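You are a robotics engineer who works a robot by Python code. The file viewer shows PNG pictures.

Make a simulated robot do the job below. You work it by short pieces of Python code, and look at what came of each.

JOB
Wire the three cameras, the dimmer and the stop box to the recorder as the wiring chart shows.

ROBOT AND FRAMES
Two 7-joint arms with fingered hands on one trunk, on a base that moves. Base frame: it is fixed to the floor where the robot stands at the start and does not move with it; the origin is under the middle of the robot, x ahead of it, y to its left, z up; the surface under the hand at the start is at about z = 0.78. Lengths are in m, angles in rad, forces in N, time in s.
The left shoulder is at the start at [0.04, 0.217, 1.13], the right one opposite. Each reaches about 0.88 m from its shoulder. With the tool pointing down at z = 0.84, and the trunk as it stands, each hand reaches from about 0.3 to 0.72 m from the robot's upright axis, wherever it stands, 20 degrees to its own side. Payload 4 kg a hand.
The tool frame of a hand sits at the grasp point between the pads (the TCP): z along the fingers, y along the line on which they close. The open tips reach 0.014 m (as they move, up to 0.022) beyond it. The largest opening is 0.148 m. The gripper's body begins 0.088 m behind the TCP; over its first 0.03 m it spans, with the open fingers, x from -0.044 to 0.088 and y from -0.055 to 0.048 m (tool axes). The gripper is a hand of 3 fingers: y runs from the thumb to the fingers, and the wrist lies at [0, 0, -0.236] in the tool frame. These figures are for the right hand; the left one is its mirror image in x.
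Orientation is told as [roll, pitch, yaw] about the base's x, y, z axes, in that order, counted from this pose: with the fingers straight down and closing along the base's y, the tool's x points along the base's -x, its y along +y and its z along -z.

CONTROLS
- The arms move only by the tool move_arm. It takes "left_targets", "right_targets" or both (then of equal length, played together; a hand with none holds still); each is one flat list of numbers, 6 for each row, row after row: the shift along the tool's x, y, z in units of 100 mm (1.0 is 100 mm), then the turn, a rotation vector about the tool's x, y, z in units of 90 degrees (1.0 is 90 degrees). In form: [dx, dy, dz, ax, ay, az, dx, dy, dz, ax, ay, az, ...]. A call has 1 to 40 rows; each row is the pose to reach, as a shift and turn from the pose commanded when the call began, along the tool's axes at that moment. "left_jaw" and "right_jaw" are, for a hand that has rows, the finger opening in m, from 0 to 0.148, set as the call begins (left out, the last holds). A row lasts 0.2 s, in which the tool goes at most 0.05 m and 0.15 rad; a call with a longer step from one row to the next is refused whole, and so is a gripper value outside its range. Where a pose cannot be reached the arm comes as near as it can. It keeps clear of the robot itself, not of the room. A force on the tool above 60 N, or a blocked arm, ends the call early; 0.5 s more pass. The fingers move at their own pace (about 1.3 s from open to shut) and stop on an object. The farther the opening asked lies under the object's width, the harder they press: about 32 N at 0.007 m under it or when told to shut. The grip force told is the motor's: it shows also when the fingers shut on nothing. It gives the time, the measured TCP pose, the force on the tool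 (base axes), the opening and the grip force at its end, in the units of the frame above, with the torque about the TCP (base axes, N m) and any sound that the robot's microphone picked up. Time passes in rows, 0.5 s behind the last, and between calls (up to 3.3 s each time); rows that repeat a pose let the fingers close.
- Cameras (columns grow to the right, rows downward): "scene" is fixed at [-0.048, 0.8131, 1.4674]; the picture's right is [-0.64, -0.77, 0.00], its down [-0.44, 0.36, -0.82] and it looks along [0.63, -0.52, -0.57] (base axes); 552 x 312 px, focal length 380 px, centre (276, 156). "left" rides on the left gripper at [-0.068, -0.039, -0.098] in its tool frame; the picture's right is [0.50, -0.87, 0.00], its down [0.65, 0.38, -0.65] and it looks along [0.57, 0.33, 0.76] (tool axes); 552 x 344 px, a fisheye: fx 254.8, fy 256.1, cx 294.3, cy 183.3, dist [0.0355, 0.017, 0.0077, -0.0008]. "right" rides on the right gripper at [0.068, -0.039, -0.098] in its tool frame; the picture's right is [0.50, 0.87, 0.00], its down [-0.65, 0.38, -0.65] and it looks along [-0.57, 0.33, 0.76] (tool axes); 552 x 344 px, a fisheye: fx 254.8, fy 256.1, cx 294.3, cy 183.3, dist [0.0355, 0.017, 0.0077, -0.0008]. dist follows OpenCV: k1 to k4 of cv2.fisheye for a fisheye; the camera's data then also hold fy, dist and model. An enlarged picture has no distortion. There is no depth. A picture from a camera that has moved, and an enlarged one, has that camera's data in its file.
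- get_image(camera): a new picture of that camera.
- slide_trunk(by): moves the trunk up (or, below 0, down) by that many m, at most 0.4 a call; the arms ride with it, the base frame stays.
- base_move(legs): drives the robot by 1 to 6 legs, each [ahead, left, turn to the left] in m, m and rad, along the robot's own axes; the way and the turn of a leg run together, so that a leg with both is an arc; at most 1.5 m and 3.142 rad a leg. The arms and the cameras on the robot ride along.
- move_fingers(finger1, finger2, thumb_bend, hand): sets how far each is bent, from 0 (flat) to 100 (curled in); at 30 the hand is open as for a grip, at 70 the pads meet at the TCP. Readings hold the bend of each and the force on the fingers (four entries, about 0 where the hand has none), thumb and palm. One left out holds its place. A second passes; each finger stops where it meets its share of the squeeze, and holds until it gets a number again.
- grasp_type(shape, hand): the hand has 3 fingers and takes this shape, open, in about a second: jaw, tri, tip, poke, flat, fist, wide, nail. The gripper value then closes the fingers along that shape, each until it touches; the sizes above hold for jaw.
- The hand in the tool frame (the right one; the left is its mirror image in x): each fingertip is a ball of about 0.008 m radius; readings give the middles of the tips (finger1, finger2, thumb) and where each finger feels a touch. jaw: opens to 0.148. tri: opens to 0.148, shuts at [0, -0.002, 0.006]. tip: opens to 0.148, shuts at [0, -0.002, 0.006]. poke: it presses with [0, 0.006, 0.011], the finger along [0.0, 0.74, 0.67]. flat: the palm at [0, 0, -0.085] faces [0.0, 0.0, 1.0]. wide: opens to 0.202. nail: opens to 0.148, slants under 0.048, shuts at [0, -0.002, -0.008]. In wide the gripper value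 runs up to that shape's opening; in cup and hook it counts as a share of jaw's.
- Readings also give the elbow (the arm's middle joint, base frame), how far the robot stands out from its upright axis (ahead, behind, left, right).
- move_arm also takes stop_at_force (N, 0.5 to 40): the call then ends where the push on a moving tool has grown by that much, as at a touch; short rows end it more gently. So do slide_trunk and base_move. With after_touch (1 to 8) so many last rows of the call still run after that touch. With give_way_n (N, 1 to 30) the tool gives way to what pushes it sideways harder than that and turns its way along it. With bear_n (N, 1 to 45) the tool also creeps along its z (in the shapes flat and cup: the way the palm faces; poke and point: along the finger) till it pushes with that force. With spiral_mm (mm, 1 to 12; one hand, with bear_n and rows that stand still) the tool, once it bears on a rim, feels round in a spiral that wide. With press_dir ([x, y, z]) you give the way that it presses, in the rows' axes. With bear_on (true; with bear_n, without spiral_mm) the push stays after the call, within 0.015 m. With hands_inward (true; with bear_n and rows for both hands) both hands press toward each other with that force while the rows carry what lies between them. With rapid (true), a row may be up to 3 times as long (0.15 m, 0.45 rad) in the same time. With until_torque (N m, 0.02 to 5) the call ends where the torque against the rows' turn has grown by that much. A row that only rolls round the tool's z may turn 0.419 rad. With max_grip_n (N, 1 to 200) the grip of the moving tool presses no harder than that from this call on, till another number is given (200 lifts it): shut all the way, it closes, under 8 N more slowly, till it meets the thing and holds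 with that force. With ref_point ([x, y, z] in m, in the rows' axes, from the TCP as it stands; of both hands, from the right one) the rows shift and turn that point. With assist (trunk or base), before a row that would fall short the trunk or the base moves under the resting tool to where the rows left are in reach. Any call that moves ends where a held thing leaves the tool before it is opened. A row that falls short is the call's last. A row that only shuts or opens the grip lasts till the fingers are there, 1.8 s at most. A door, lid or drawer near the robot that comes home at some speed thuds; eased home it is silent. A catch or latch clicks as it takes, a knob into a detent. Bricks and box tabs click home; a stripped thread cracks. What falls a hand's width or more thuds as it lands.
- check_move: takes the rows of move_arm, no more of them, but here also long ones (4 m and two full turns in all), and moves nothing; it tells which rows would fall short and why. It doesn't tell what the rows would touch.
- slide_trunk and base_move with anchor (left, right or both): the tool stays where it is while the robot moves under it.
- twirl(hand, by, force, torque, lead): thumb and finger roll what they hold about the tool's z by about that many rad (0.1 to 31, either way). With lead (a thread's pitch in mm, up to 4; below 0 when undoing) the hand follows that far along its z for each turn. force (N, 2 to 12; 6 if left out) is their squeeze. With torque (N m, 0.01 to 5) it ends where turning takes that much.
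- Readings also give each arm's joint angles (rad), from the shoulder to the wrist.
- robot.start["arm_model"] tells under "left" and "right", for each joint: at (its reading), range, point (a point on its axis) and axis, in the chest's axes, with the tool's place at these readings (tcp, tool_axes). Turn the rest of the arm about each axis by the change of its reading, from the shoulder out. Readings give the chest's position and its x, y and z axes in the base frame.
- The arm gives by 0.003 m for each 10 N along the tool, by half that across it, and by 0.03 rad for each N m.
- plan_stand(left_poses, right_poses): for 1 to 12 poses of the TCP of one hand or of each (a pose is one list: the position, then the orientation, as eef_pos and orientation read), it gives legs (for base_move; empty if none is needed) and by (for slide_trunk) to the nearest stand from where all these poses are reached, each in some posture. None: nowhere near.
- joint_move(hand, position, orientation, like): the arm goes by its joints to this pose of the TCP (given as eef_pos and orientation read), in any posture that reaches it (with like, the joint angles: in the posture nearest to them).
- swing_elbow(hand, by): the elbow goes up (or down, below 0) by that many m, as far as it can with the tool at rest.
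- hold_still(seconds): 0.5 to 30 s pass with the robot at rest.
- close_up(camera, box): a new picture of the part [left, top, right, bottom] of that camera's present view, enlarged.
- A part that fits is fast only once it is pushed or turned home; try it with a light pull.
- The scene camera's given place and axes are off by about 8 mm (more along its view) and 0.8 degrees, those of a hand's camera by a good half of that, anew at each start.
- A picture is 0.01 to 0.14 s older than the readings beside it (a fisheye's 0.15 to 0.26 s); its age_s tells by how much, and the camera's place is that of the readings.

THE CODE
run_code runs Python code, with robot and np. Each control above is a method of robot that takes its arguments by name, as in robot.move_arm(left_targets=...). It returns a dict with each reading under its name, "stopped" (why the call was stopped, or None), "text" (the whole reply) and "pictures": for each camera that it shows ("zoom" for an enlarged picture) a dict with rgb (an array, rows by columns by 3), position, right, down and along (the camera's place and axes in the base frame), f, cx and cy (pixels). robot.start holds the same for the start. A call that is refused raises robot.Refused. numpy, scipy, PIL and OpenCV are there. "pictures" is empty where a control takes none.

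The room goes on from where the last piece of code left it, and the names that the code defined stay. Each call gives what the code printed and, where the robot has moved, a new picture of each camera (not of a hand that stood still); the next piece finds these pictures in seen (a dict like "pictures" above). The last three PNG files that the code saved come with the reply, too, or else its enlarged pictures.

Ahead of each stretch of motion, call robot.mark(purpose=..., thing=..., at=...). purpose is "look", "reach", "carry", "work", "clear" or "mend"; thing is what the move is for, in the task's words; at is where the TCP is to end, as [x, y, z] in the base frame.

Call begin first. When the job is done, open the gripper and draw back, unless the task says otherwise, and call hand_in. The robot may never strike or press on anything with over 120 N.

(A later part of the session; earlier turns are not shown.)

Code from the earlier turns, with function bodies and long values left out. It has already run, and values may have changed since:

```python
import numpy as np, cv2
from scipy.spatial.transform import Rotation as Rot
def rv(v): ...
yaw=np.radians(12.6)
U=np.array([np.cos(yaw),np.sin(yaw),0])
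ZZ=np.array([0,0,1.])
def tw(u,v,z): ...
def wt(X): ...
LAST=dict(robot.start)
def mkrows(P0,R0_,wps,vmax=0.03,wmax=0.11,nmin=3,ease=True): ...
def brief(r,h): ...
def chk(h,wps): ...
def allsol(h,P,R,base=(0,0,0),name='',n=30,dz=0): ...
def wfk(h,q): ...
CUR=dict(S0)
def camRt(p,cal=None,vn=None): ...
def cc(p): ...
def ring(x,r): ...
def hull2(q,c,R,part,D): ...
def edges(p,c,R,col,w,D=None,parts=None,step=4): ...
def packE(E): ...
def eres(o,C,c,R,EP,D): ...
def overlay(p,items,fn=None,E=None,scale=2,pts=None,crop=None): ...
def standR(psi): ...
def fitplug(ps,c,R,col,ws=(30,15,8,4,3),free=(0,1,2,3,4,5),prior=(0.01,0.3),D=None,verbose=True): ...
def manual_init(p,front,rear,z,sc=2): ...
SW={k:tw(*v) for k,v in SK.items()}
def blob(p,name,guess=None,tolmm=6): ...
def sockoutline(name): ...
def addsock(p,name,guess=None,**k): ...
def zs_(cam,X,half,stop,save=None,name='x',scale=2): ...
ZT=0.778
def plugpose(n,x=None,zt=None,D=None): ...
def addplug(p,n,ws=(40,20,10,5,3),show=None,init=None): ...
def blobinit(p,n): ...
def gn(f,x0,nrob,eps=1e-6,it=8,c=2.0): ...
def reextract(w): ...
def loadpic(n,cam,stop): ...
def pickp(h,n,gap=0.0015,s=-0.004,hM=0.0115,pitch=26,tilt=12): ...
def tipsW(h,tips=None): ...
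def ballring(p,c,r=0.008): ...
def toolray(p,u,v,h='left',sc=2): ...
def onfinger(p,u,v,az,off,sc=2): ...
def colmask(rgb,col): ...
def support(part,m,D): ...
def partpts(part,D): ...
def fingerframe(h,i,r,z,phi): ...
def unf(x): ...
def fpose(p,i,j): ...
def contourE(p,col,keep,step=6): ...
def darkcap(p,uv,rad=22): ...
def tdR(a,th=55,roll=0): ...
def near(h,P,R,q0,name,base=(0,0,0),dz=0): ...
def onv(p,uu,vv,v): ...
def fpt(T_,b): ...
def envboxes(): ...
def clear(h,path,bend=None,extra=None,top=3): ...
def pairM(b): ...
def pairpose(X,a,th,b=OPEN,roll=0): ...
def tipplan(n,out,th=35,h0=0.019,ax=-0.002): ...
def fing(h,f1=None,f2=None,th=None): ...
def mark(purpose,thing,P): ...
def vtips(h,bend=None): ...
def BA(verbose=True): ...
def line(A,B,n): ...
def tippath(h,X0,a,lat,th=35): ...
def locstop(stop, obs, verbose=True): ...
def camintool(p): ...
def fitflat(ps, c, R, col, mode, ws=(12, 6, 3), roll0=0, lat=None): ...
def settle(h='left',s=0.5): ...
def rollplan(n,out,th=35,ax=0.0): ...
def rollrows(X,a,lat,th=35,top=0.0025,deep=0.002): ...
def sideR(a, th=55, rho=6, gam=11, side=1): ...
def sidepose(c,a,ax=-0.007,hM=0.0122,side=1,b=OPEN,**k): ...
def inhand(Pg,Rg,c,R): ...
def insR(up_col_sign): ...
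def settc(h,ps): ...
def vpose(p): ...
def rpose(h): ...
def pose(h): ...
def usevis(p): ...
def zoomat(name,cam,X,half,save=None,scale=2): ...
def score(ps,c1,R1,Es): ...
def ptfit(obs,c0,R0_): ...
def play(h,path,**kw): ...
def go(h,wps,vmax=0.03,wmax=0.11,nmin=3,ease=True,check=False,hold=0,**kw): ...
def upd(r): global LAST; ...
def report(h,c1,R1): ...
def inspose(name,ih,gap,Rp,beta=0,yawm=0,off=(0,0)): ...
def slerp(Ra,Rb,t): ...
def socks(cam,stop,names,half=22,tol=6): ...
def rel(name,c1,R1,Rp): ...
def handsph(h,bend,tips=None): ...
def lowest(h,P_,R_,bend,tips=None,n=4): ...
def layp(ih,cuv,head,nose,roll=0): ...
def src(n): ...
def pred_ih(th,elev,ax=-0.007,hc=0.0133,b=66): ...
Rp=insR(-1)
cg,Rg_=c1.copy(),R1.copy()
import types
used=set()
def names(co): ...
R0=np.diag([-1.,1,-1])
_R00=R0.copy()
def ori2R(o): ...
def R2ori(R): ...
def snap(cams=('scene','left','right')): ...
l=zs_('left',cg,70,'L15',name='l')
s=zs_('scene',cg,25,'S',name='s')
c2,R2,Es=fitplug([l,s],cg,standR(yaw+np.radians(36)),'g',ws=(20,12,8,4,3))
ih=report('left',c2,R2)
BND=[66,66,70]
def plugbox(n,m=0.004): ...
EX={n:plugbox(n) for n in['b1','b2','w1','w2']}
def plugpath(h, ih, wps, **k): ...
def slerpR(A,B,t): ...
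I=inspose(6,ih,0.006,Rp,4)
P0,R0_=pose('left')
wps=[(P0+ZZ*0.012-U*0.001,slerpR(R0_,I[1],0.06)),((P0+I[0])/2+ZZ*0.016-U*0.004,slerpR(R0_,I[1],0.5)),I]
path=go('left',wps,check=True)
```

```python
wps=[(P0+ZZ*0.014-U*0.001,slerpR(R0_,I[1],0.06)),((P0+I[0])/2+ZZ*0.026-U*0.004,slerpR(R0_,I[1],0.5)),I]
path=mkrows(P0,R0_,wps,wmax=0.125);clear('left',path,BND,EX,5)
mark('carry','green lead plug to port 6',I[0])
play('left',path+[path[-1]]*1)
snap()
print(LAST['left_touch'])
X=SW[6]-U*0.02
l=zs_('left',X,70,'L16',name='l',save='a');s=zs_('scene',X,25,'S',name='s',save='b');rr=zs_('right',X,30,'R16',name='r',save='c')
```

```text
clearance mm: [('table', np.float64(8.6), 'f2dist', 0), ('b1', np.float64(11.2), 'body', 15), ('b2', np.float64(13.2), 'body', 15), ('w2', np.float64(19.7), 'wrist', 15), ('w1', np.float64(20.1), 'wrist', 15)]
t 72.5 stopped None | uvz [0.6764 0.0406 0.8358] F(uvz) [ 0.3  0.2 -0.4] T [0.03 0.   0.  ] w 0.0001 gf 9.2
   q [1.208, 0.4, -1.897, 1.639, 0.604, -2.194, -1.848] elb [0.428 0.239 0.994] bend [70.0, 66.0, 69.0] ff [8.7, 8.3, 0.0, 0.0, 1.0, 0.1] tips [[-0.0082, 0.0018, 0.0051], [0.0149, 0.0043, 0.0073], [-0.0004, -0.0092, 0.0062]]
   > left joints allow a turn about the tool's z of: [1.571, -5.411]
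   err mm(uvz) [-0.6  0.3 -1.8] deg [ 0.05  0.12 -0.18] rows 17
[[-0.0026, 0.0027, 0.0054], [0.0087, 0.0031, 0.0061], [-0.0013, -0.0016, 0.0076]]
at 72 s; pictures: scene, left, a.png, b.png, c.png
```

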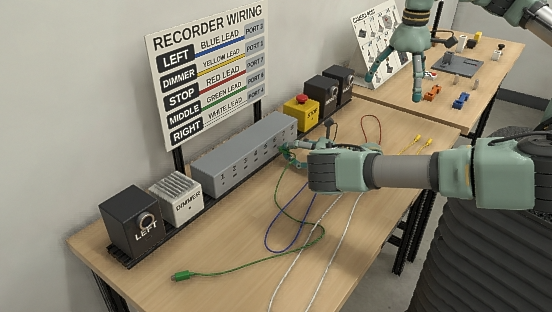

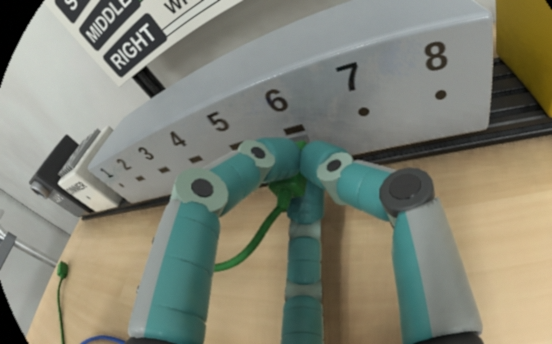

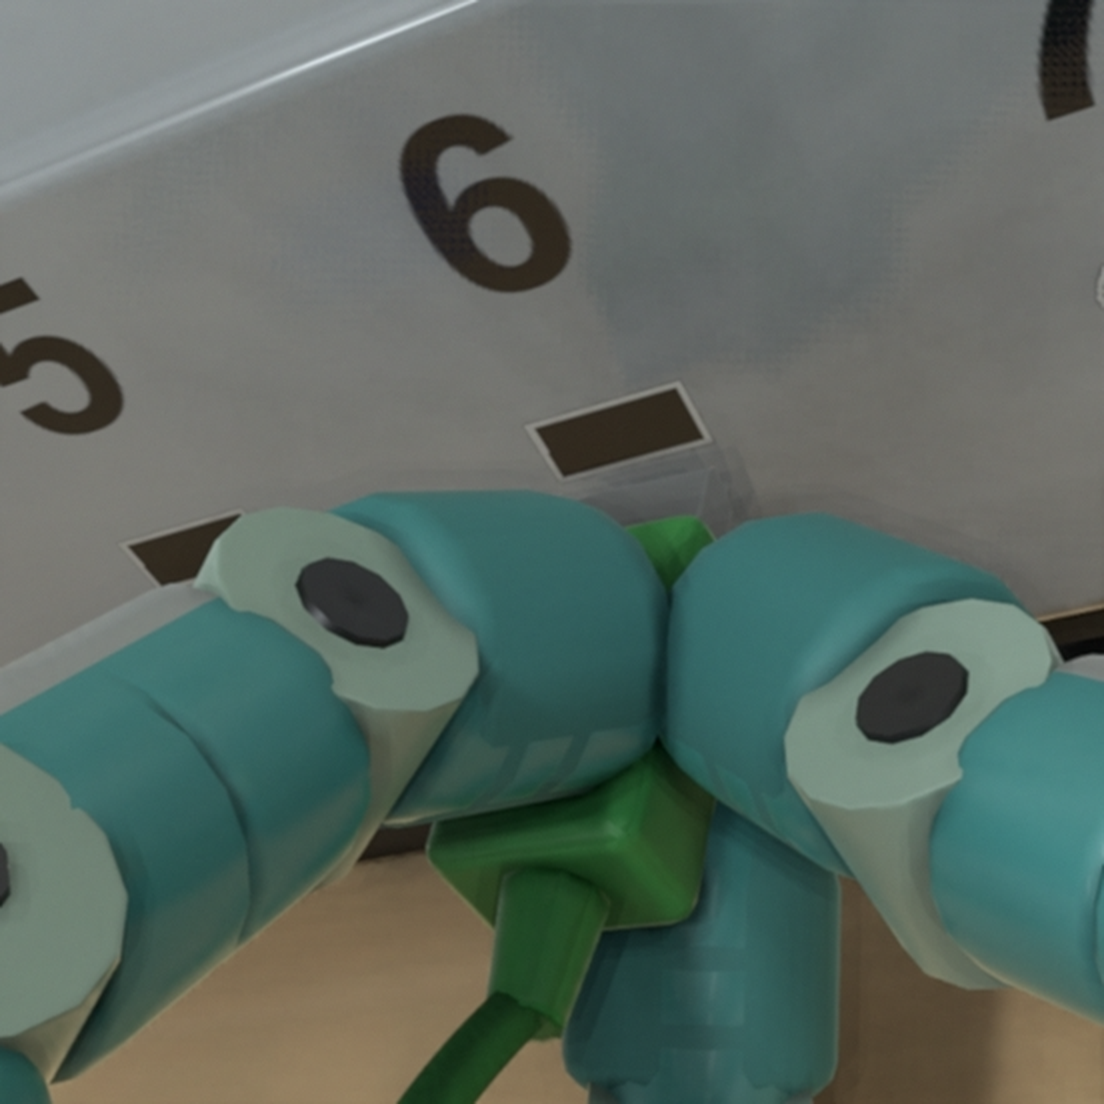

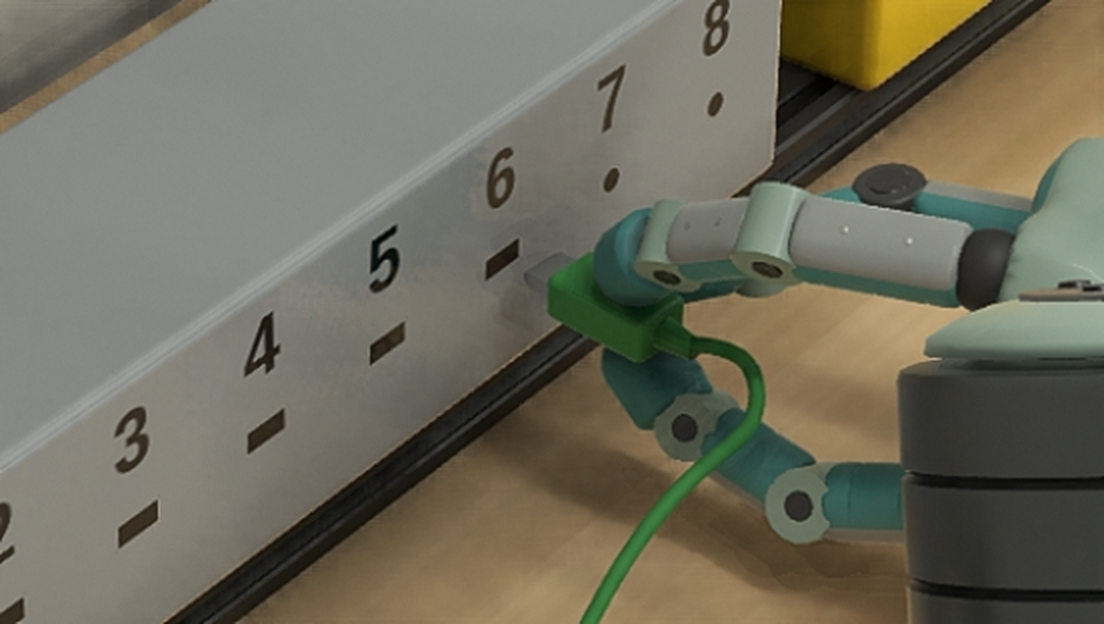

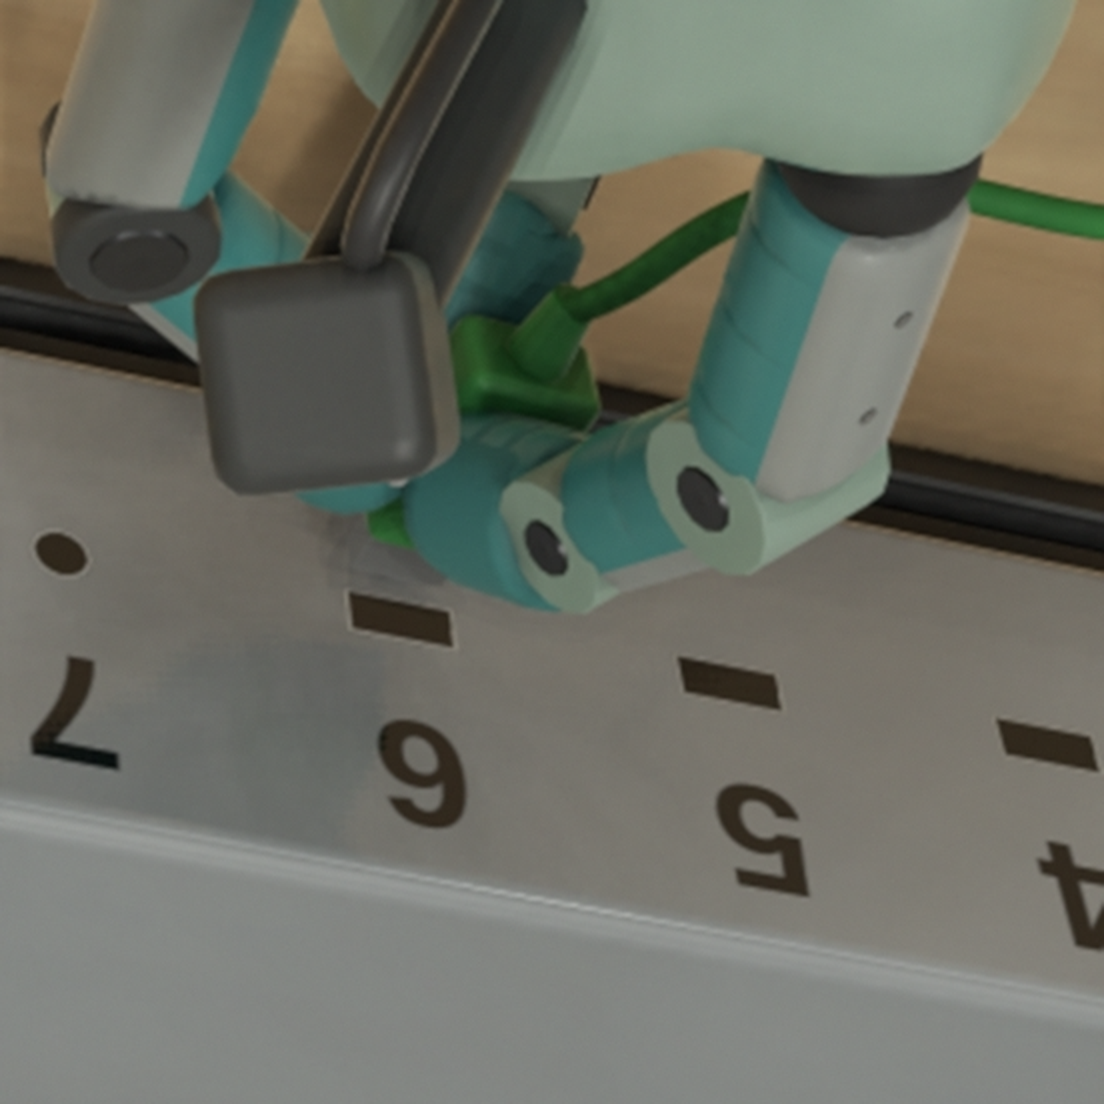

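```python
snap()
socks('left','L16',[4,6,7,8]);socks('right','R16',[3,4,5,6,7,8]);BA(False)
l=zs_('left',X,70,'L16',name='l');s=zs_('scene',X,14,'S',name='s');rr=zs_('right',X,22,'R16',name='r')
print('POSE',wt(pose('left')[0]),'read',wt(rpose('left')[0]),'vis',wt(vpose(l)[0]))
usevis(l)
Pp,Rq=pose('left')
c3,R3,Es=fitplug([l,s,rr],Pp+Rq@(ih[0]+[0.003,-0.003,0]),Rq@ih[1],'g',ws=(24,12,8,4,3))
so=[sockoutline(6)]
overlay(l,[(c3,R3,'g')],'a',Es[0],pts=so);overlay(s,[(c3,R3,'g')],'b',Es[1],pts=so);overlay(rr,[(c3,R3,'g')],'c',Es[2],pts=so)
ih=report('left',c3,R3);rel(6,c3,R3,Rp)
```

```text
s 4 [-7.5 -8.5]  s 6 [-3.2  4. ]  s 7 [-8.2 14.9]  s 8 [-19.1  30.8]
  s 3 [ 0.2 -5.5]  s 4 [ 0.4 -5.4]  s 5 [ 0.5 -5.2]  s 6 [ 0.2 -5.3]  s 7 [ 0.3 -4.9]  s 8 [-0.1 -4.9]
POSE [0.6776 0.0388 0.8361] read [0.6765 0.0397 0.8358] vis [0.677  0.0396 0.8364]
  visual-read tcp mm [ 0.6 -0.1  0.6] [-0.14  0.01 -0.68]
  fit n [86, 72, 51] med px 0.78 sd(mm,deg) [0.05 0.07 0.06 0.63 0.24 0.23]
in hand mm [ 2.1  5.5 14.7] axis [-0.139 -0.3    0.944] thick [0.976 0.122 0.182]
touch in plug [array([-7.3,  4.4, -6.6]), array([-8.4,  5.8,  4.6]), array([-4.1,  8.1, -5.5])]
tip - socket (u,v,z) mm [-6.64 -4.05 -0.97]  roll/pitch/yaw deg [ 3.5 -1.9 -3.9]
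at 72 s; pictures: a.png, b.png, c.png
```

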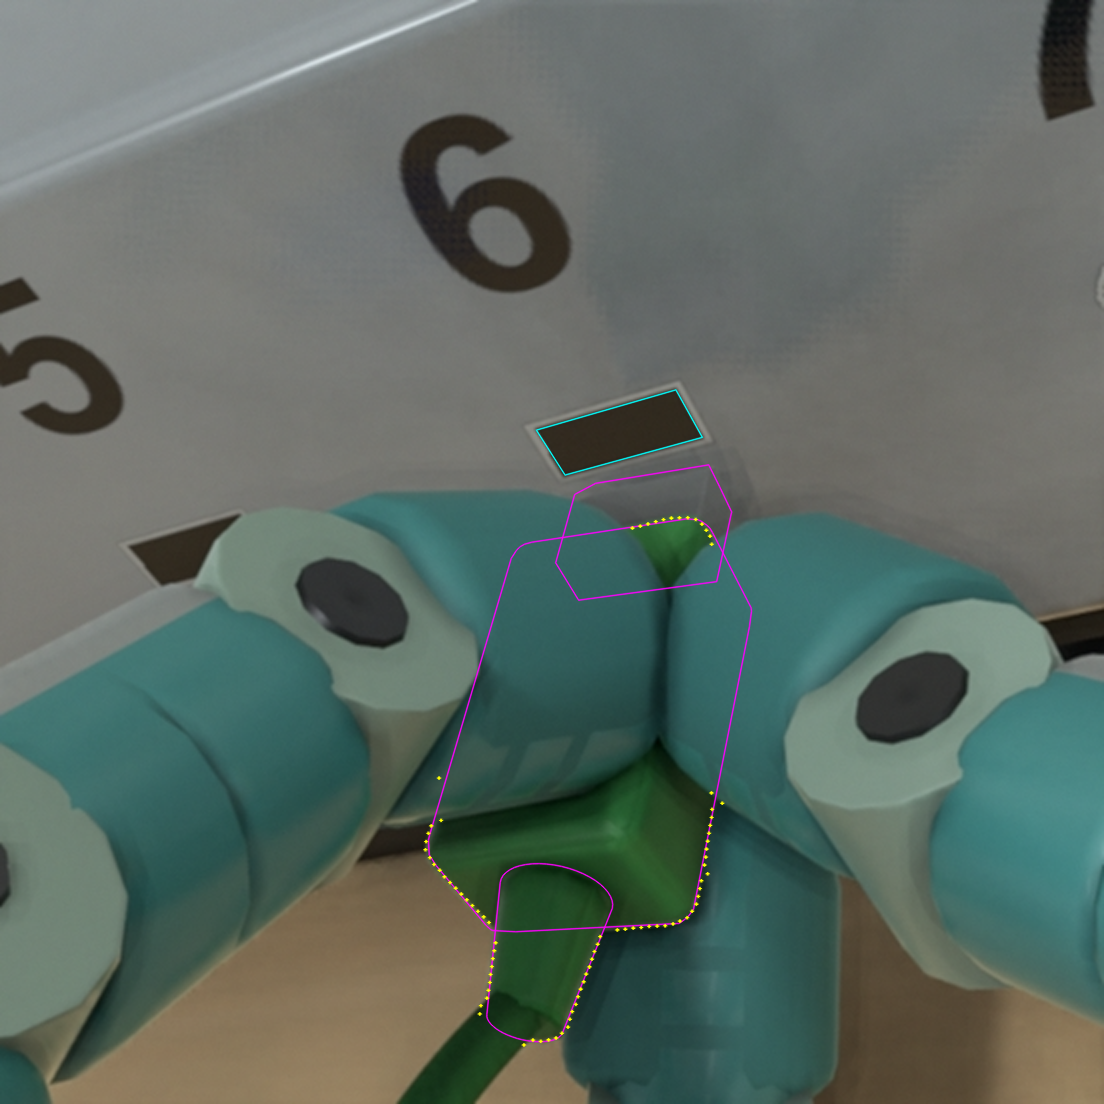

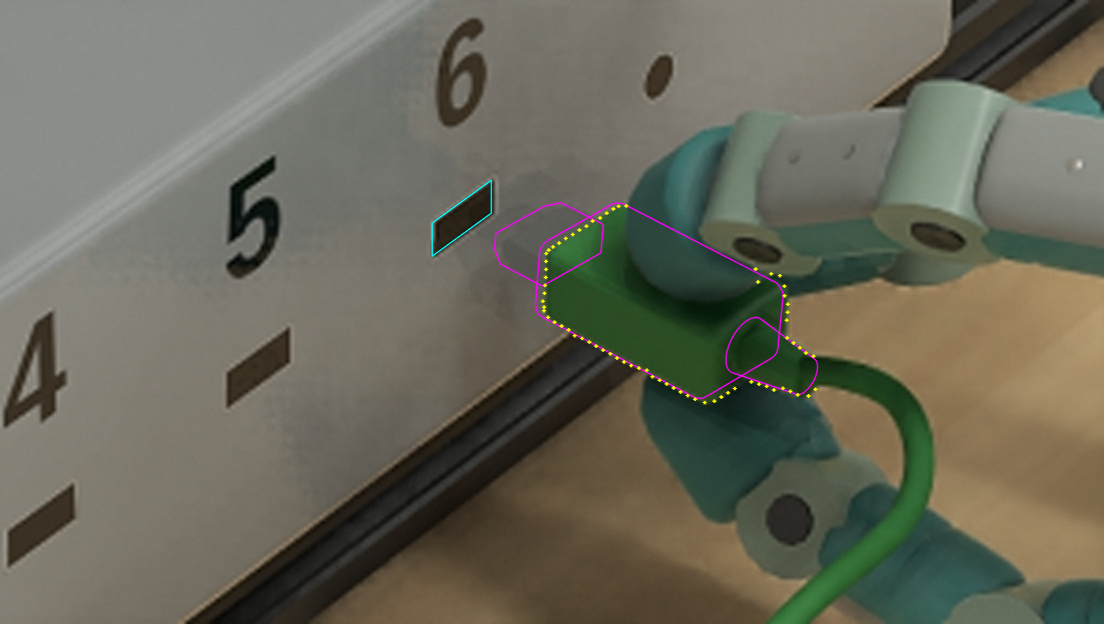

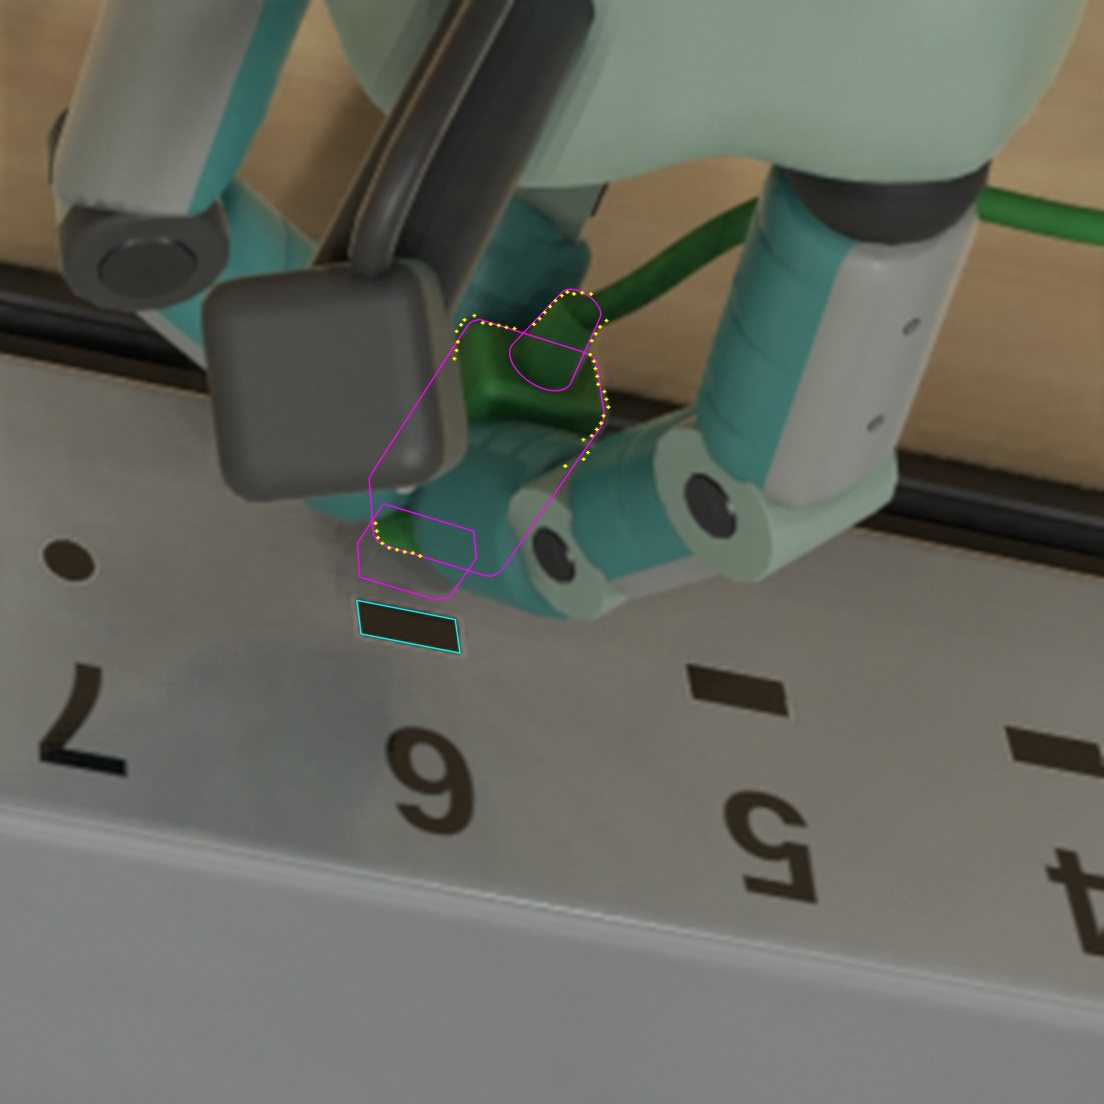

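```python
I=inspose(6,ih,0.0015,Rp,0.5)
J=inspose(6,ih,-0.0094,Rp,0.5);lowest('left',*J,LAST['left_bend']);clear('left',[I,J],LAST['left_bend'],EX,5)
go('left',[I],vmax=0.004,hold=1)
```

```text
over table mm [(15.5, 'f2pip'), (22.3, 'f2mid'), (23.6, 'f2prox'), (25.5, 'f2dip')]
   clearance mm: [('rec', np.float64(5.1), 'thtip', 1), ('rail', np.float64(12.6), 'f2tip', 1), ('table', np.float64(15.5), 'f2pip', 0), ('b1', np.float64(19.2), 'f2base', 0), ('b2', np.float64(22.9), 'body', 0)]
t 73.5 stopped None | uvz [0.6827 0.0412 0.839 ] F(uvz) [-0.7 -0.5 -0.4] T [-0.01 -0.01  0.  ] w 0.0001 gf 8.9
   q [1.211, 0.382, -1.841, 1.609, 0.686, -2.203, -1.824] elb [0.428 0.233 0.998] bend [70.0, 66.0, 69.0] ff [8.7, 8.3, 0.0, 0.0, 0.9, 0.0] tips [[-0.0082, 0.0018, 0.0051], [0.0149, 0.0043, 0.0073], [-0.0004, -0.0092, 0.0062]]
   > left joints allow a turn about the tool's z of: [1.571, -5.061]
   err mm(uvz) [ 0.4 -0.3  0.2] deg [0.08 0.08 0.07] rows 4
at 73 s; pictures: scene, left
```

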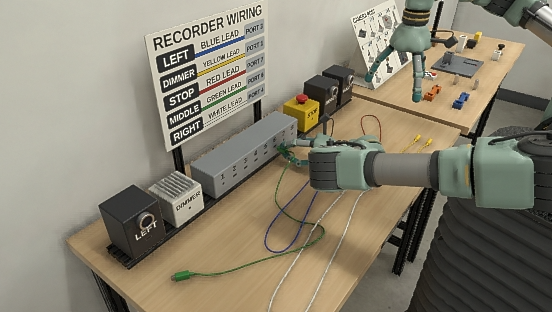

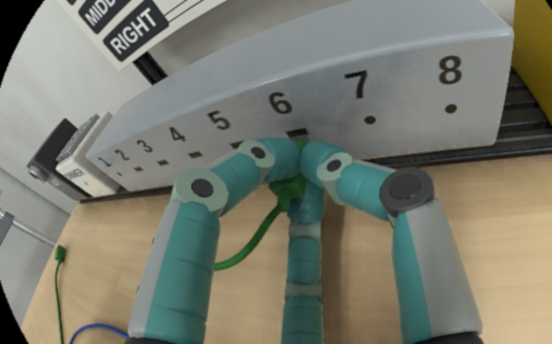

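```python
STOPN=[17]
def measure(h,name,col,ih,Rp,socksL,socksO=(),other=True,scene=True,ws=(12,8,4,3),save=True,vis=True,halfs=(70,14,22)):
    STOPN[0]+=1;o='right' if h=='left' else 'left';st=h[0].upper()+str(STOPN[0]);so_=o[0].upper()+str(STOPN[0]);snap()
    socks(h,st,socksL)
    if other: socks(o,so_,socksO)
    BA(False);X=SW[name]-U*0.018
    ps=[zs_(h,X,halfs[0],st,name='l')]
    if scene: ps.append(zs_('scene',X,halfs[1],'S',name='s'))
    if other: ps.append(zs_(o,X,halfs[2],so_,name='r'))
    if vis:
        print('POSE',wt(pose(h)[0]),'read',wt(rpose(h)[0]),'vis',wt(vpose(ps[0])[0]));usevis(ps[0])
    Pp,Rq=pose(h)
    c3,R3,Es=fitplug(ps,Pp+Rq@ih[0],Rq@ih[1],col,ws=ws)
    if save:
        for p,E,f in zip(ps,Es,'abc'): overlay(p,[(c3,R3,col)],f,E,pts=[sockoutline(name)])
    ih=report(h,c3,R3);e=rel(name,c3,R3,Rp);return ih,c3,R3,e,ps
ih,c3,R3,e,ps=measure('left',6,'g',ih,Rp,[4,7,8],[3,4,5,7,8])
```

```text
s 4 [-4.3  1.4]  s 7 [-10.1 -19.9]  s 8 [ -9.9 -31.6]
  s 3 [-0.5 -4.5]  s 4 [-0.4 -4.6]  s 5 [-0.1 -4.4]  s 7 [-0.1 -4.1]  s 8 [-0.5 -4.2]
POSE [0.6829 0.0413 0.8393] read [0.6827 0.041  0.839 ] vis [0.6821 0.0404 0.8383]
  visual-read tcp mm [-0.6 -0.7 -0.7] [0.23 0.1  0.6 ]
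  fit n [88, 77, 47] med px 0.71 sd(mm,deg) [0.04 0.05 0.05 0.48 0.17 0.18]
in hand mm [ 2.   5.4 14.6] axis [-0.142 -0.306  0.941] thick [0.978 0.103 0.181]
touch in plug [array([-6.2,  4.3, -6.4]), array([-8.3,  5.5,  4.8]), array([-4.7,  8.5, -6.6])]
tip - socket (u,v,z) mm [-2.3  -1.53 -1.14]  roll/pitch/yaw deg [ 0.1  0.7 -1. ]
at 73 s; pictures: a.png, b.png, c.png
```

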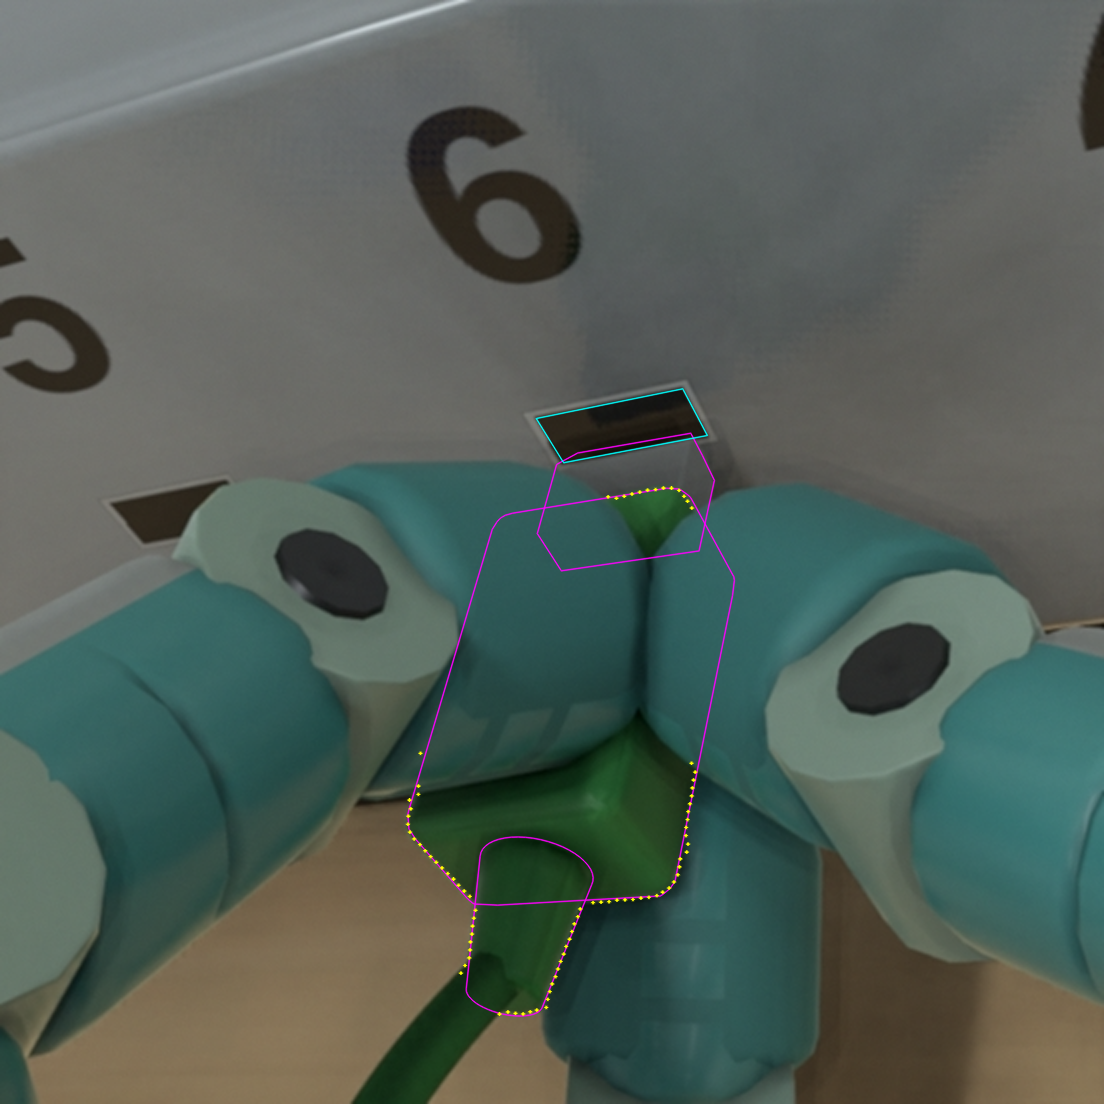

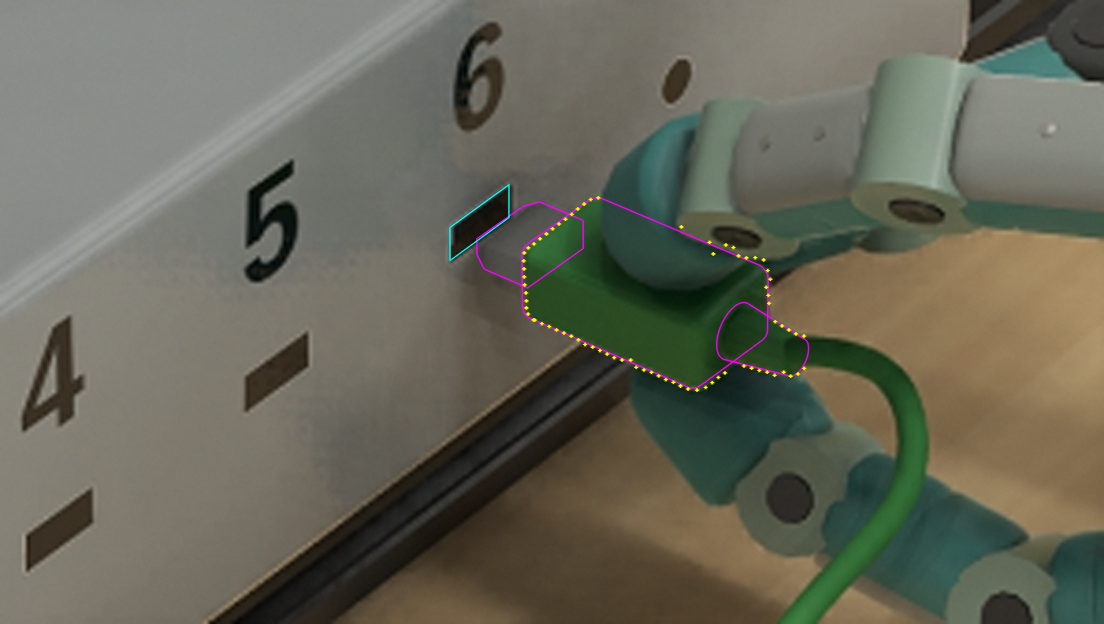

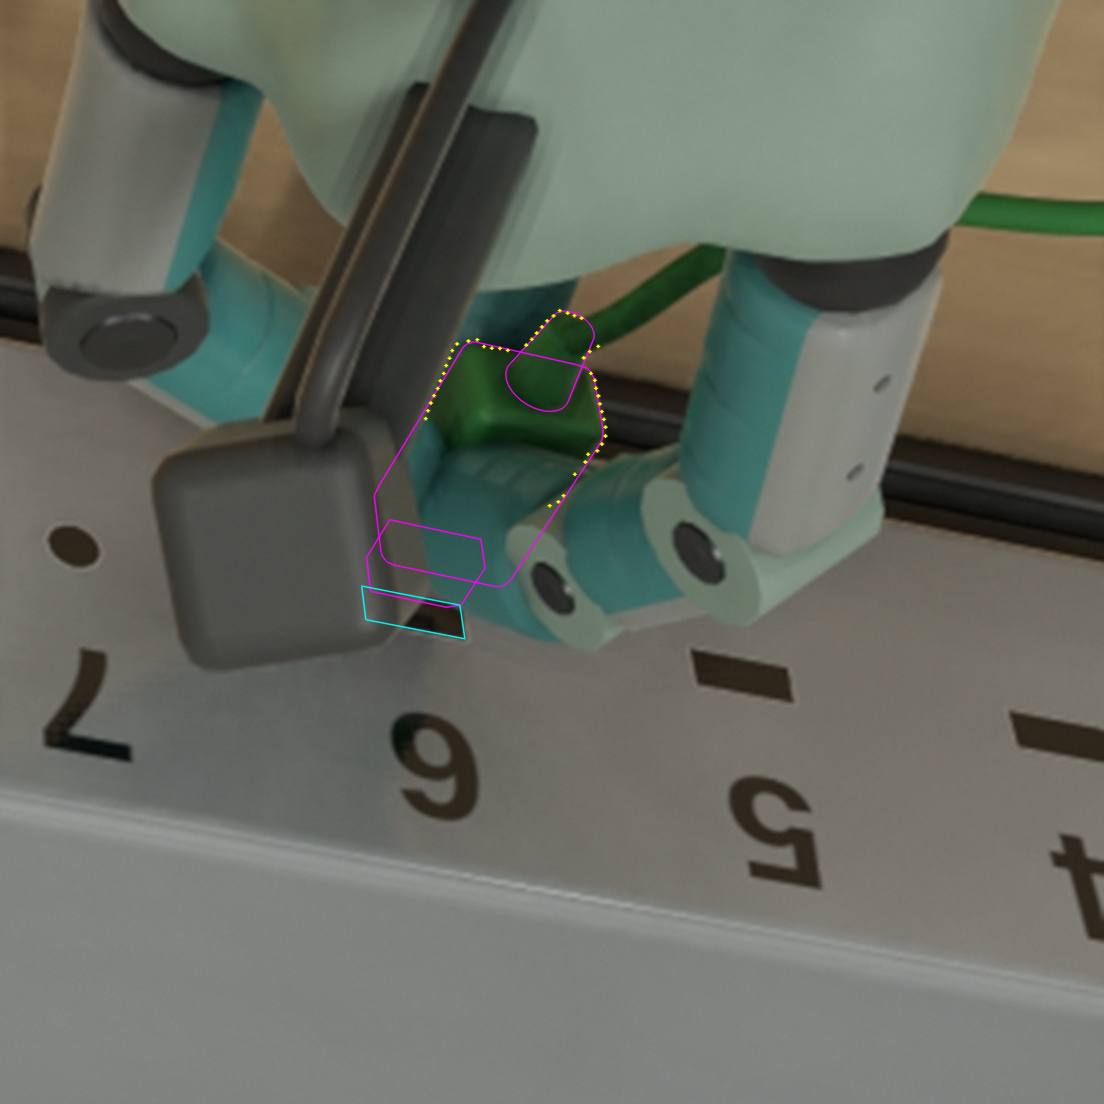

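```python
I=inspose(6,ih,0.0015,Rp,0.3)
J=inspose(6,ih,-0.0105,Rp,0.3)
mark('work','green lead plug into port 6',J[0])
path=[I]+line(I,J,9)
r=play('left',path,stop_at_force=7);print(LAST['left_touch'])
```

```text
t 76.0 stopped stopped in row 10 (left hand): the force on the tool changed by as much as was asked; the commanded pose now lies on the row's line, as far along as the tool got | uvz [0.6898 0.0389 0.8424] F(uvz) [-1.8 -0.5 -0.7] T [ 0.05  0.01 -0.02] w 0.0021 gf 5.6
   q [1.213, 0.37, -1.836, 1.573, 0.684, -2.192, -1.826] elb [0.429 0.229 1.001] bend [66.0, 67.0, 70.0] ff [4.6, 4.8, 0.1, 0.0, 1.2, 0.1] tips [[-0.0121, 0.0046, 0.0077], [0.0121, 0.0046, 0.0059], [-0.0007, -0.0065, 0.0073]]
   > left joints allow a turn about the tool's z of: [1.571, -5.236]
   > stopped in row 10 (left hand): the force on the tool changed by as much as was asked; the commanded pose now lies on the row's line, as far along as the tool got
   err mm(uvz) [-5.8 -3.   2.5] deg [ 0.11 -0.22 -0.07] rows 10
[[-0.0054, 0.0061, 0.0091], [0.0058, 0.0047, 0.0053], [-0.0006, -0.0017, 0.0096]]
at 76 s; pictures: scene, left
```

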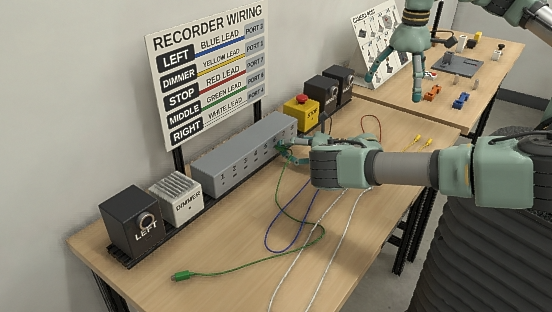

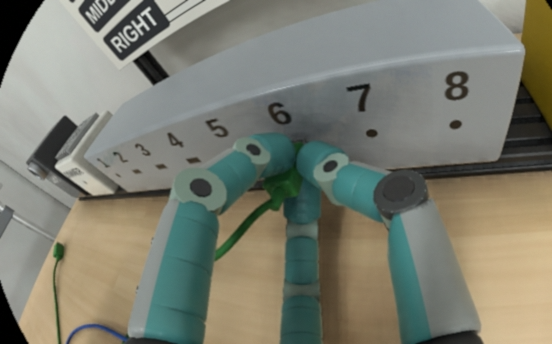

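```python
ih2,c3,R3,e,ps=measure('left',6,'g',ih,Rp,[4,7,8],[3,4,7,8],ws=(24,12,8,4,3))
```

```text
s 4 [-20.6 -10.3]  s 7 [-21.8 -14.5]  s 8 [-21.6 -16.4]
  s 3 [ 0.4 -2.8]  s 4 [ 0.5 -2.8]  s 7 [ 0.4 -2.4]  s 8 [-0.1 -2.4]
POSE [0.6892 0.0384 0.8417] read [0.6898 0.0391 0.8424] vis [0.6897 0.0406 0.8406]
  visual-read tcp mm [-0.1  1.6 -1.8] [ 0.08  0.06 -0.07]
  fit n [87, 50, 55] med px 1.34 sd(mm,deg) [0.08 0.06 0.07 0.63 0.21 0.18]
in hand mm [ 0.9  7.9 13.2] axis [-0.056 -0.315  0.947] thick [0.99  0.108 0.094]
touch in plug [array([-3. ,  2.1, -6.8]), array([-6.8,  6.1,  3.8]), array([-0.3, 10. , -2.9])]
tip - socket (u,v,z) mm [3.38 1.1  0.17]  roll/pitch/yaw deg [-1.9  4.7 -0.9]
at 76 s; pictures: a.png, b.png, c.png
```

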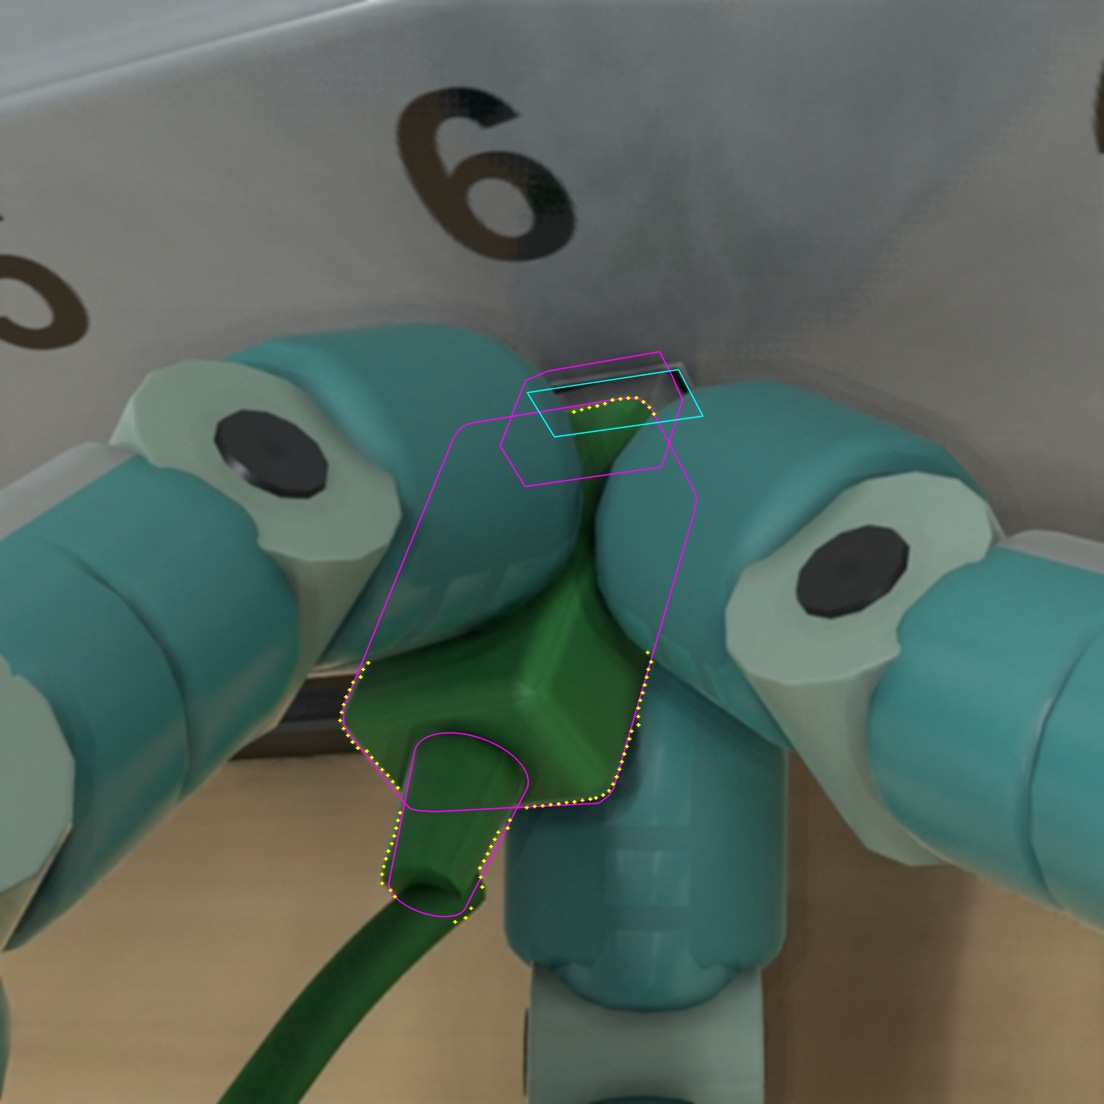

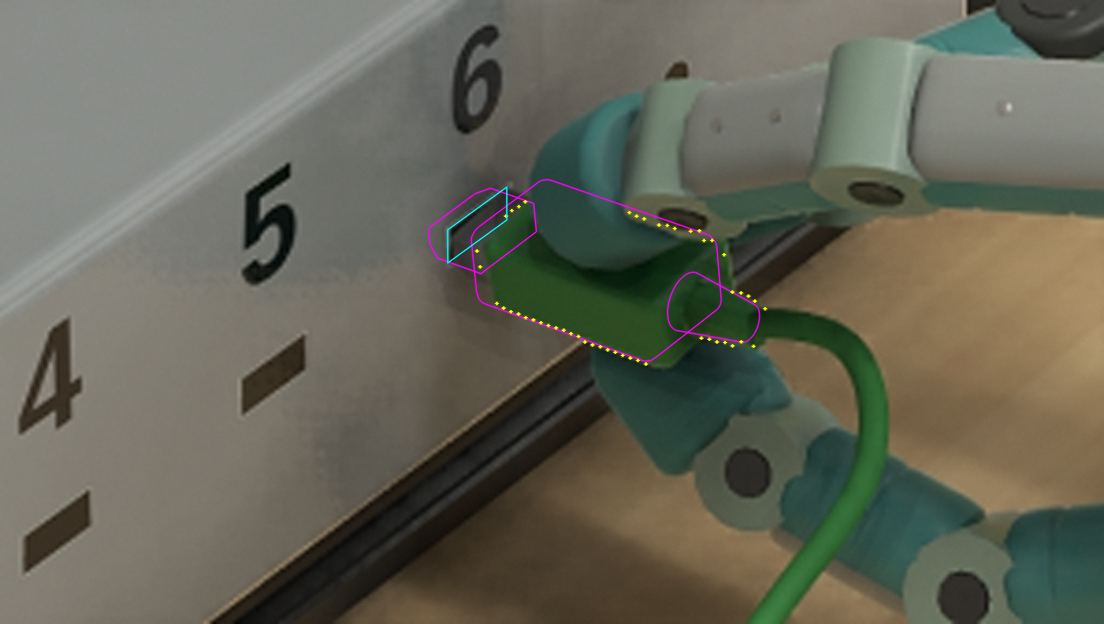

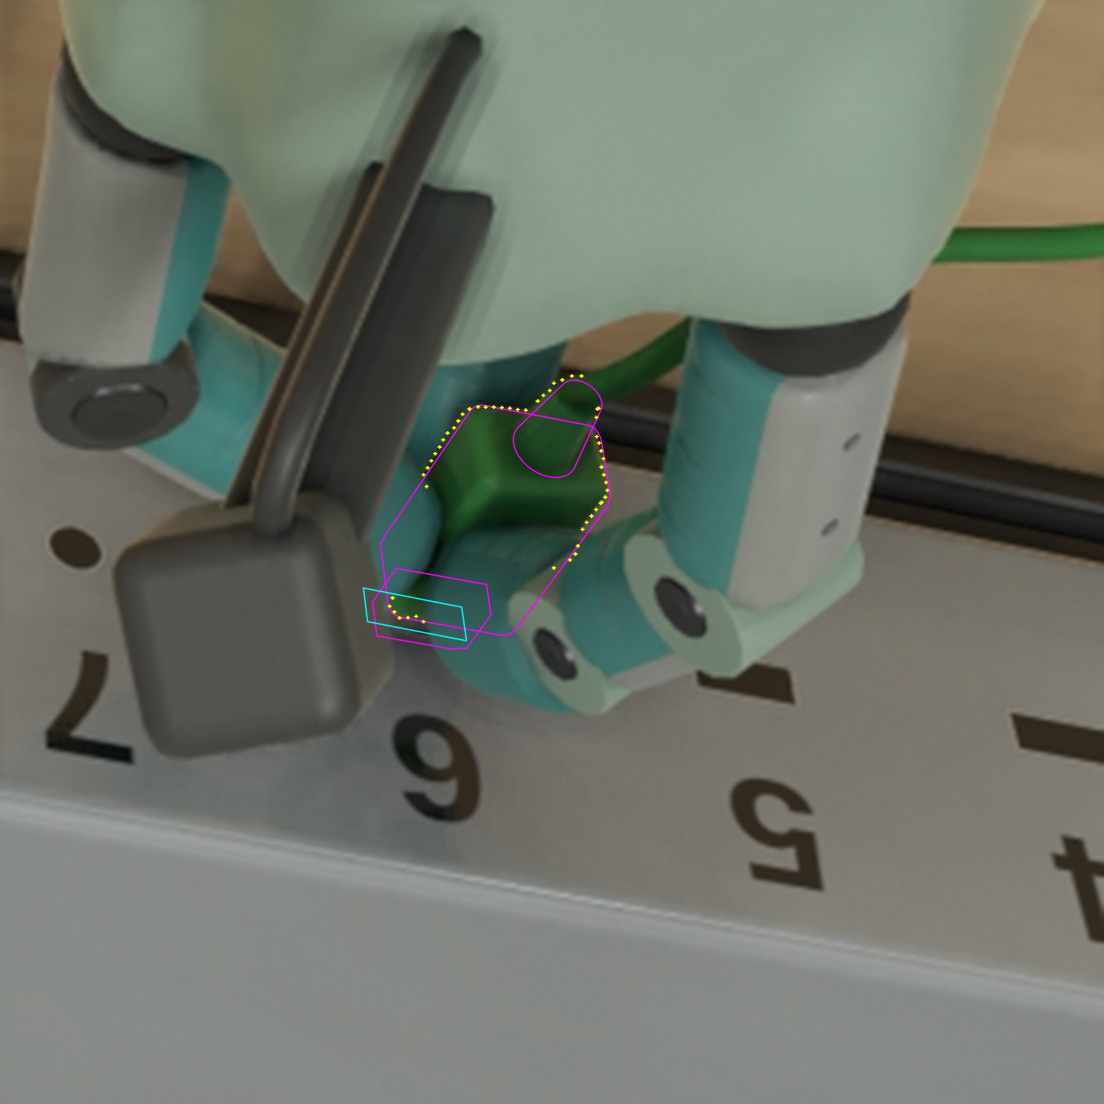

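```python
fing('left',80,80);print(LAST['left_touch'],LAST.get('left_mean force'))
```

```text
t 77.8 stopped None | uvz [0.6915 0.0413 0.8419] F(uvz) [-0.5  0.4 -0.3] T [0. 0. 0.] w 0.0 gf 11.3
   q [1.215, 0.374, -1.838, 1.576, 0.682, -2.189, -1.827] elb [0.432 0.228 1.001] bend [71.0, 72.0, 70.0] ff [11.2, 11.3, 0.0, 0.1, 0.0, 0.0] tips [[-0.0105, -0.0077, 0.0039], [0.0002, 0.0131, 0.0], [0.0003, -0.0076, 0.0057]]
[[-0.0094, -0.002, 0.0032], [-0.004, 0.0086, -0.0001], None] [-0.25, 0.13, 0.27]
at 78 s; pictures: scene
```

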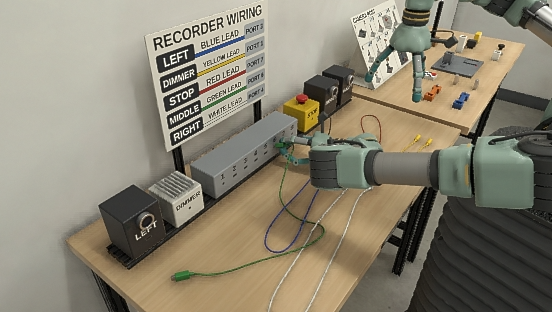

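```python
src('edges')
ih2,c3,R3,e,ps=measure('left',6,'g',ih2,Rp,[4,7,8],[3,4,7,8],ws=(16,8,4,3))
```

```text
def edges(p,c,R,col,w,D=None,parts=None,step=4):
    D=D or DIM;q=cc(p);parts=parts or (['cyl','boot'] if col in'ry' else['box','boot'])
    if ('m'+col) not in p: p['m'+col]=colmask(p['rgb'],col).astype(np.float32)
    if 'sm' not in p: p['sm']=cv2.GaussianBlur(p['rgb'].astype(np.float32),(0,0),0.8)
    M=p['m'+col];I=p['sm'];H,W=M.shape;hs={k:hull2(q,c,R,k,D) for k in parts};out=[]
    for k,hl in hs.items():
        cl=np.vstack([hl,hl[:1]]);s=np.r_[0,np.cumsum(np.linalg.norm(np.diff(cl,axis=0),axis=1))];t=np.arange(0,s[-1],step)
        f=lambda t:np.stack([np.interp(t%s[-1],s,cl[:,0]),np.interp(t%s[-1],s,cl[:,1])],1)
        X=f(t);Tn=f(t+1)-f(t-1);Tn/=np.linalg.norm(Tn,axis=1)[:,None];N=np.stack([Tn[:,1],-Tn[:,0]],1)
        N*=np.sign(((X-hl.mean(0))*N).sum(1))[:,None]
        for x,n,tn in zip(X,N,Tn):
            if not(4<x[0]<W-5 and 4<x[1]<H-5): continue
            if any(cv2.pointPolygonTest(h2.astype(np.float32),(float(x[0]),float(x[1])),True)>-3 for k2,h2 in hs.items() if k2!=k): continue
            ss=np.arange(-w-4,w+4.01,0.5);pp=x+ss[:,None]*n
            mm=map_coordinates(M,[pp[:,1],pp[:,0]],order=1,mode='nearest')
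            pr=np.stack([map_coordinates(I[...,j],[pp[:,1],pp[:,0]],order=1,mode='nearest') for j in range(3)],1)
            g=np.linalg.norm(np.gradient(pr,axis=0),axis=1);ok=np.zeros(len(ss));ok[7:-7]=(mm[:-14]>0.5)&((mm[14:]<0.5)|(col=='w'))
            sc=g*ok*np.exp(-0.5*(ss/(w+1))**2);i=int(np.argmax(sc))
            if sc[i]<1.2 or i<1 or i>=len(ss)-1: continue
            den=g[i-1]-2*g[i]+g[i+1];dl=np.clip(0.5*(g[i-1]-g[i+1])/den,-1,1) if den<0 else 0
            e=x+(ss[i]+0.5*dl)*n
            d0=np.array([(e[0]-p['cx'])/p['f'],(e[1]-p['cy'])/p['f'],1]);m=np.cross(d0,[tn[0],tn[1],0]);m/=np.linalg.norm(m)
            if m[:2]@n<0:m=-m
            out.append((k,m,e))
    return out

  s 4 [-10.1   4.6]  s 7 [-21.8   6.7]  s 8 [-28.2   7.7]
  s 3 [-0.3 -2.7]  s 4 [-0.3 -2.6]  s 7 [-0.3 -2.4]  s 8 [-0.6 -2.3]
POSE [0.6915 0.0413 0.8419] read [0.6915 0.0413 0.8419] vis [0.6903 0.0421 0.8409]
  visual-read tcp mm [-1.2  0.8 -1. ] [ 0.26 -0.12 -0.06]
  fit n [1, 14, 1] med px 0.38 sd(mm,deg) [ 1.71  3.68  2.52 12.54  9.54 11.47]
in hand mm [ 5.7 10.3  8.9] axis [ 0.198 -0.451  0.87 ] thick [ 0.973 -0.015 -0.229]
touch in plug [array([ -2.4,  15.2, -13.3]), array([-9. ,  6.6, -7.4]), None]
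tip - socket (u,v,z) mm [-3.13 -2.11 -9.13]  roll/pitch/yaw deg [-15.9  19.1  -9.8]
at 78 s; pictures: a.png, b.png, c.png
```

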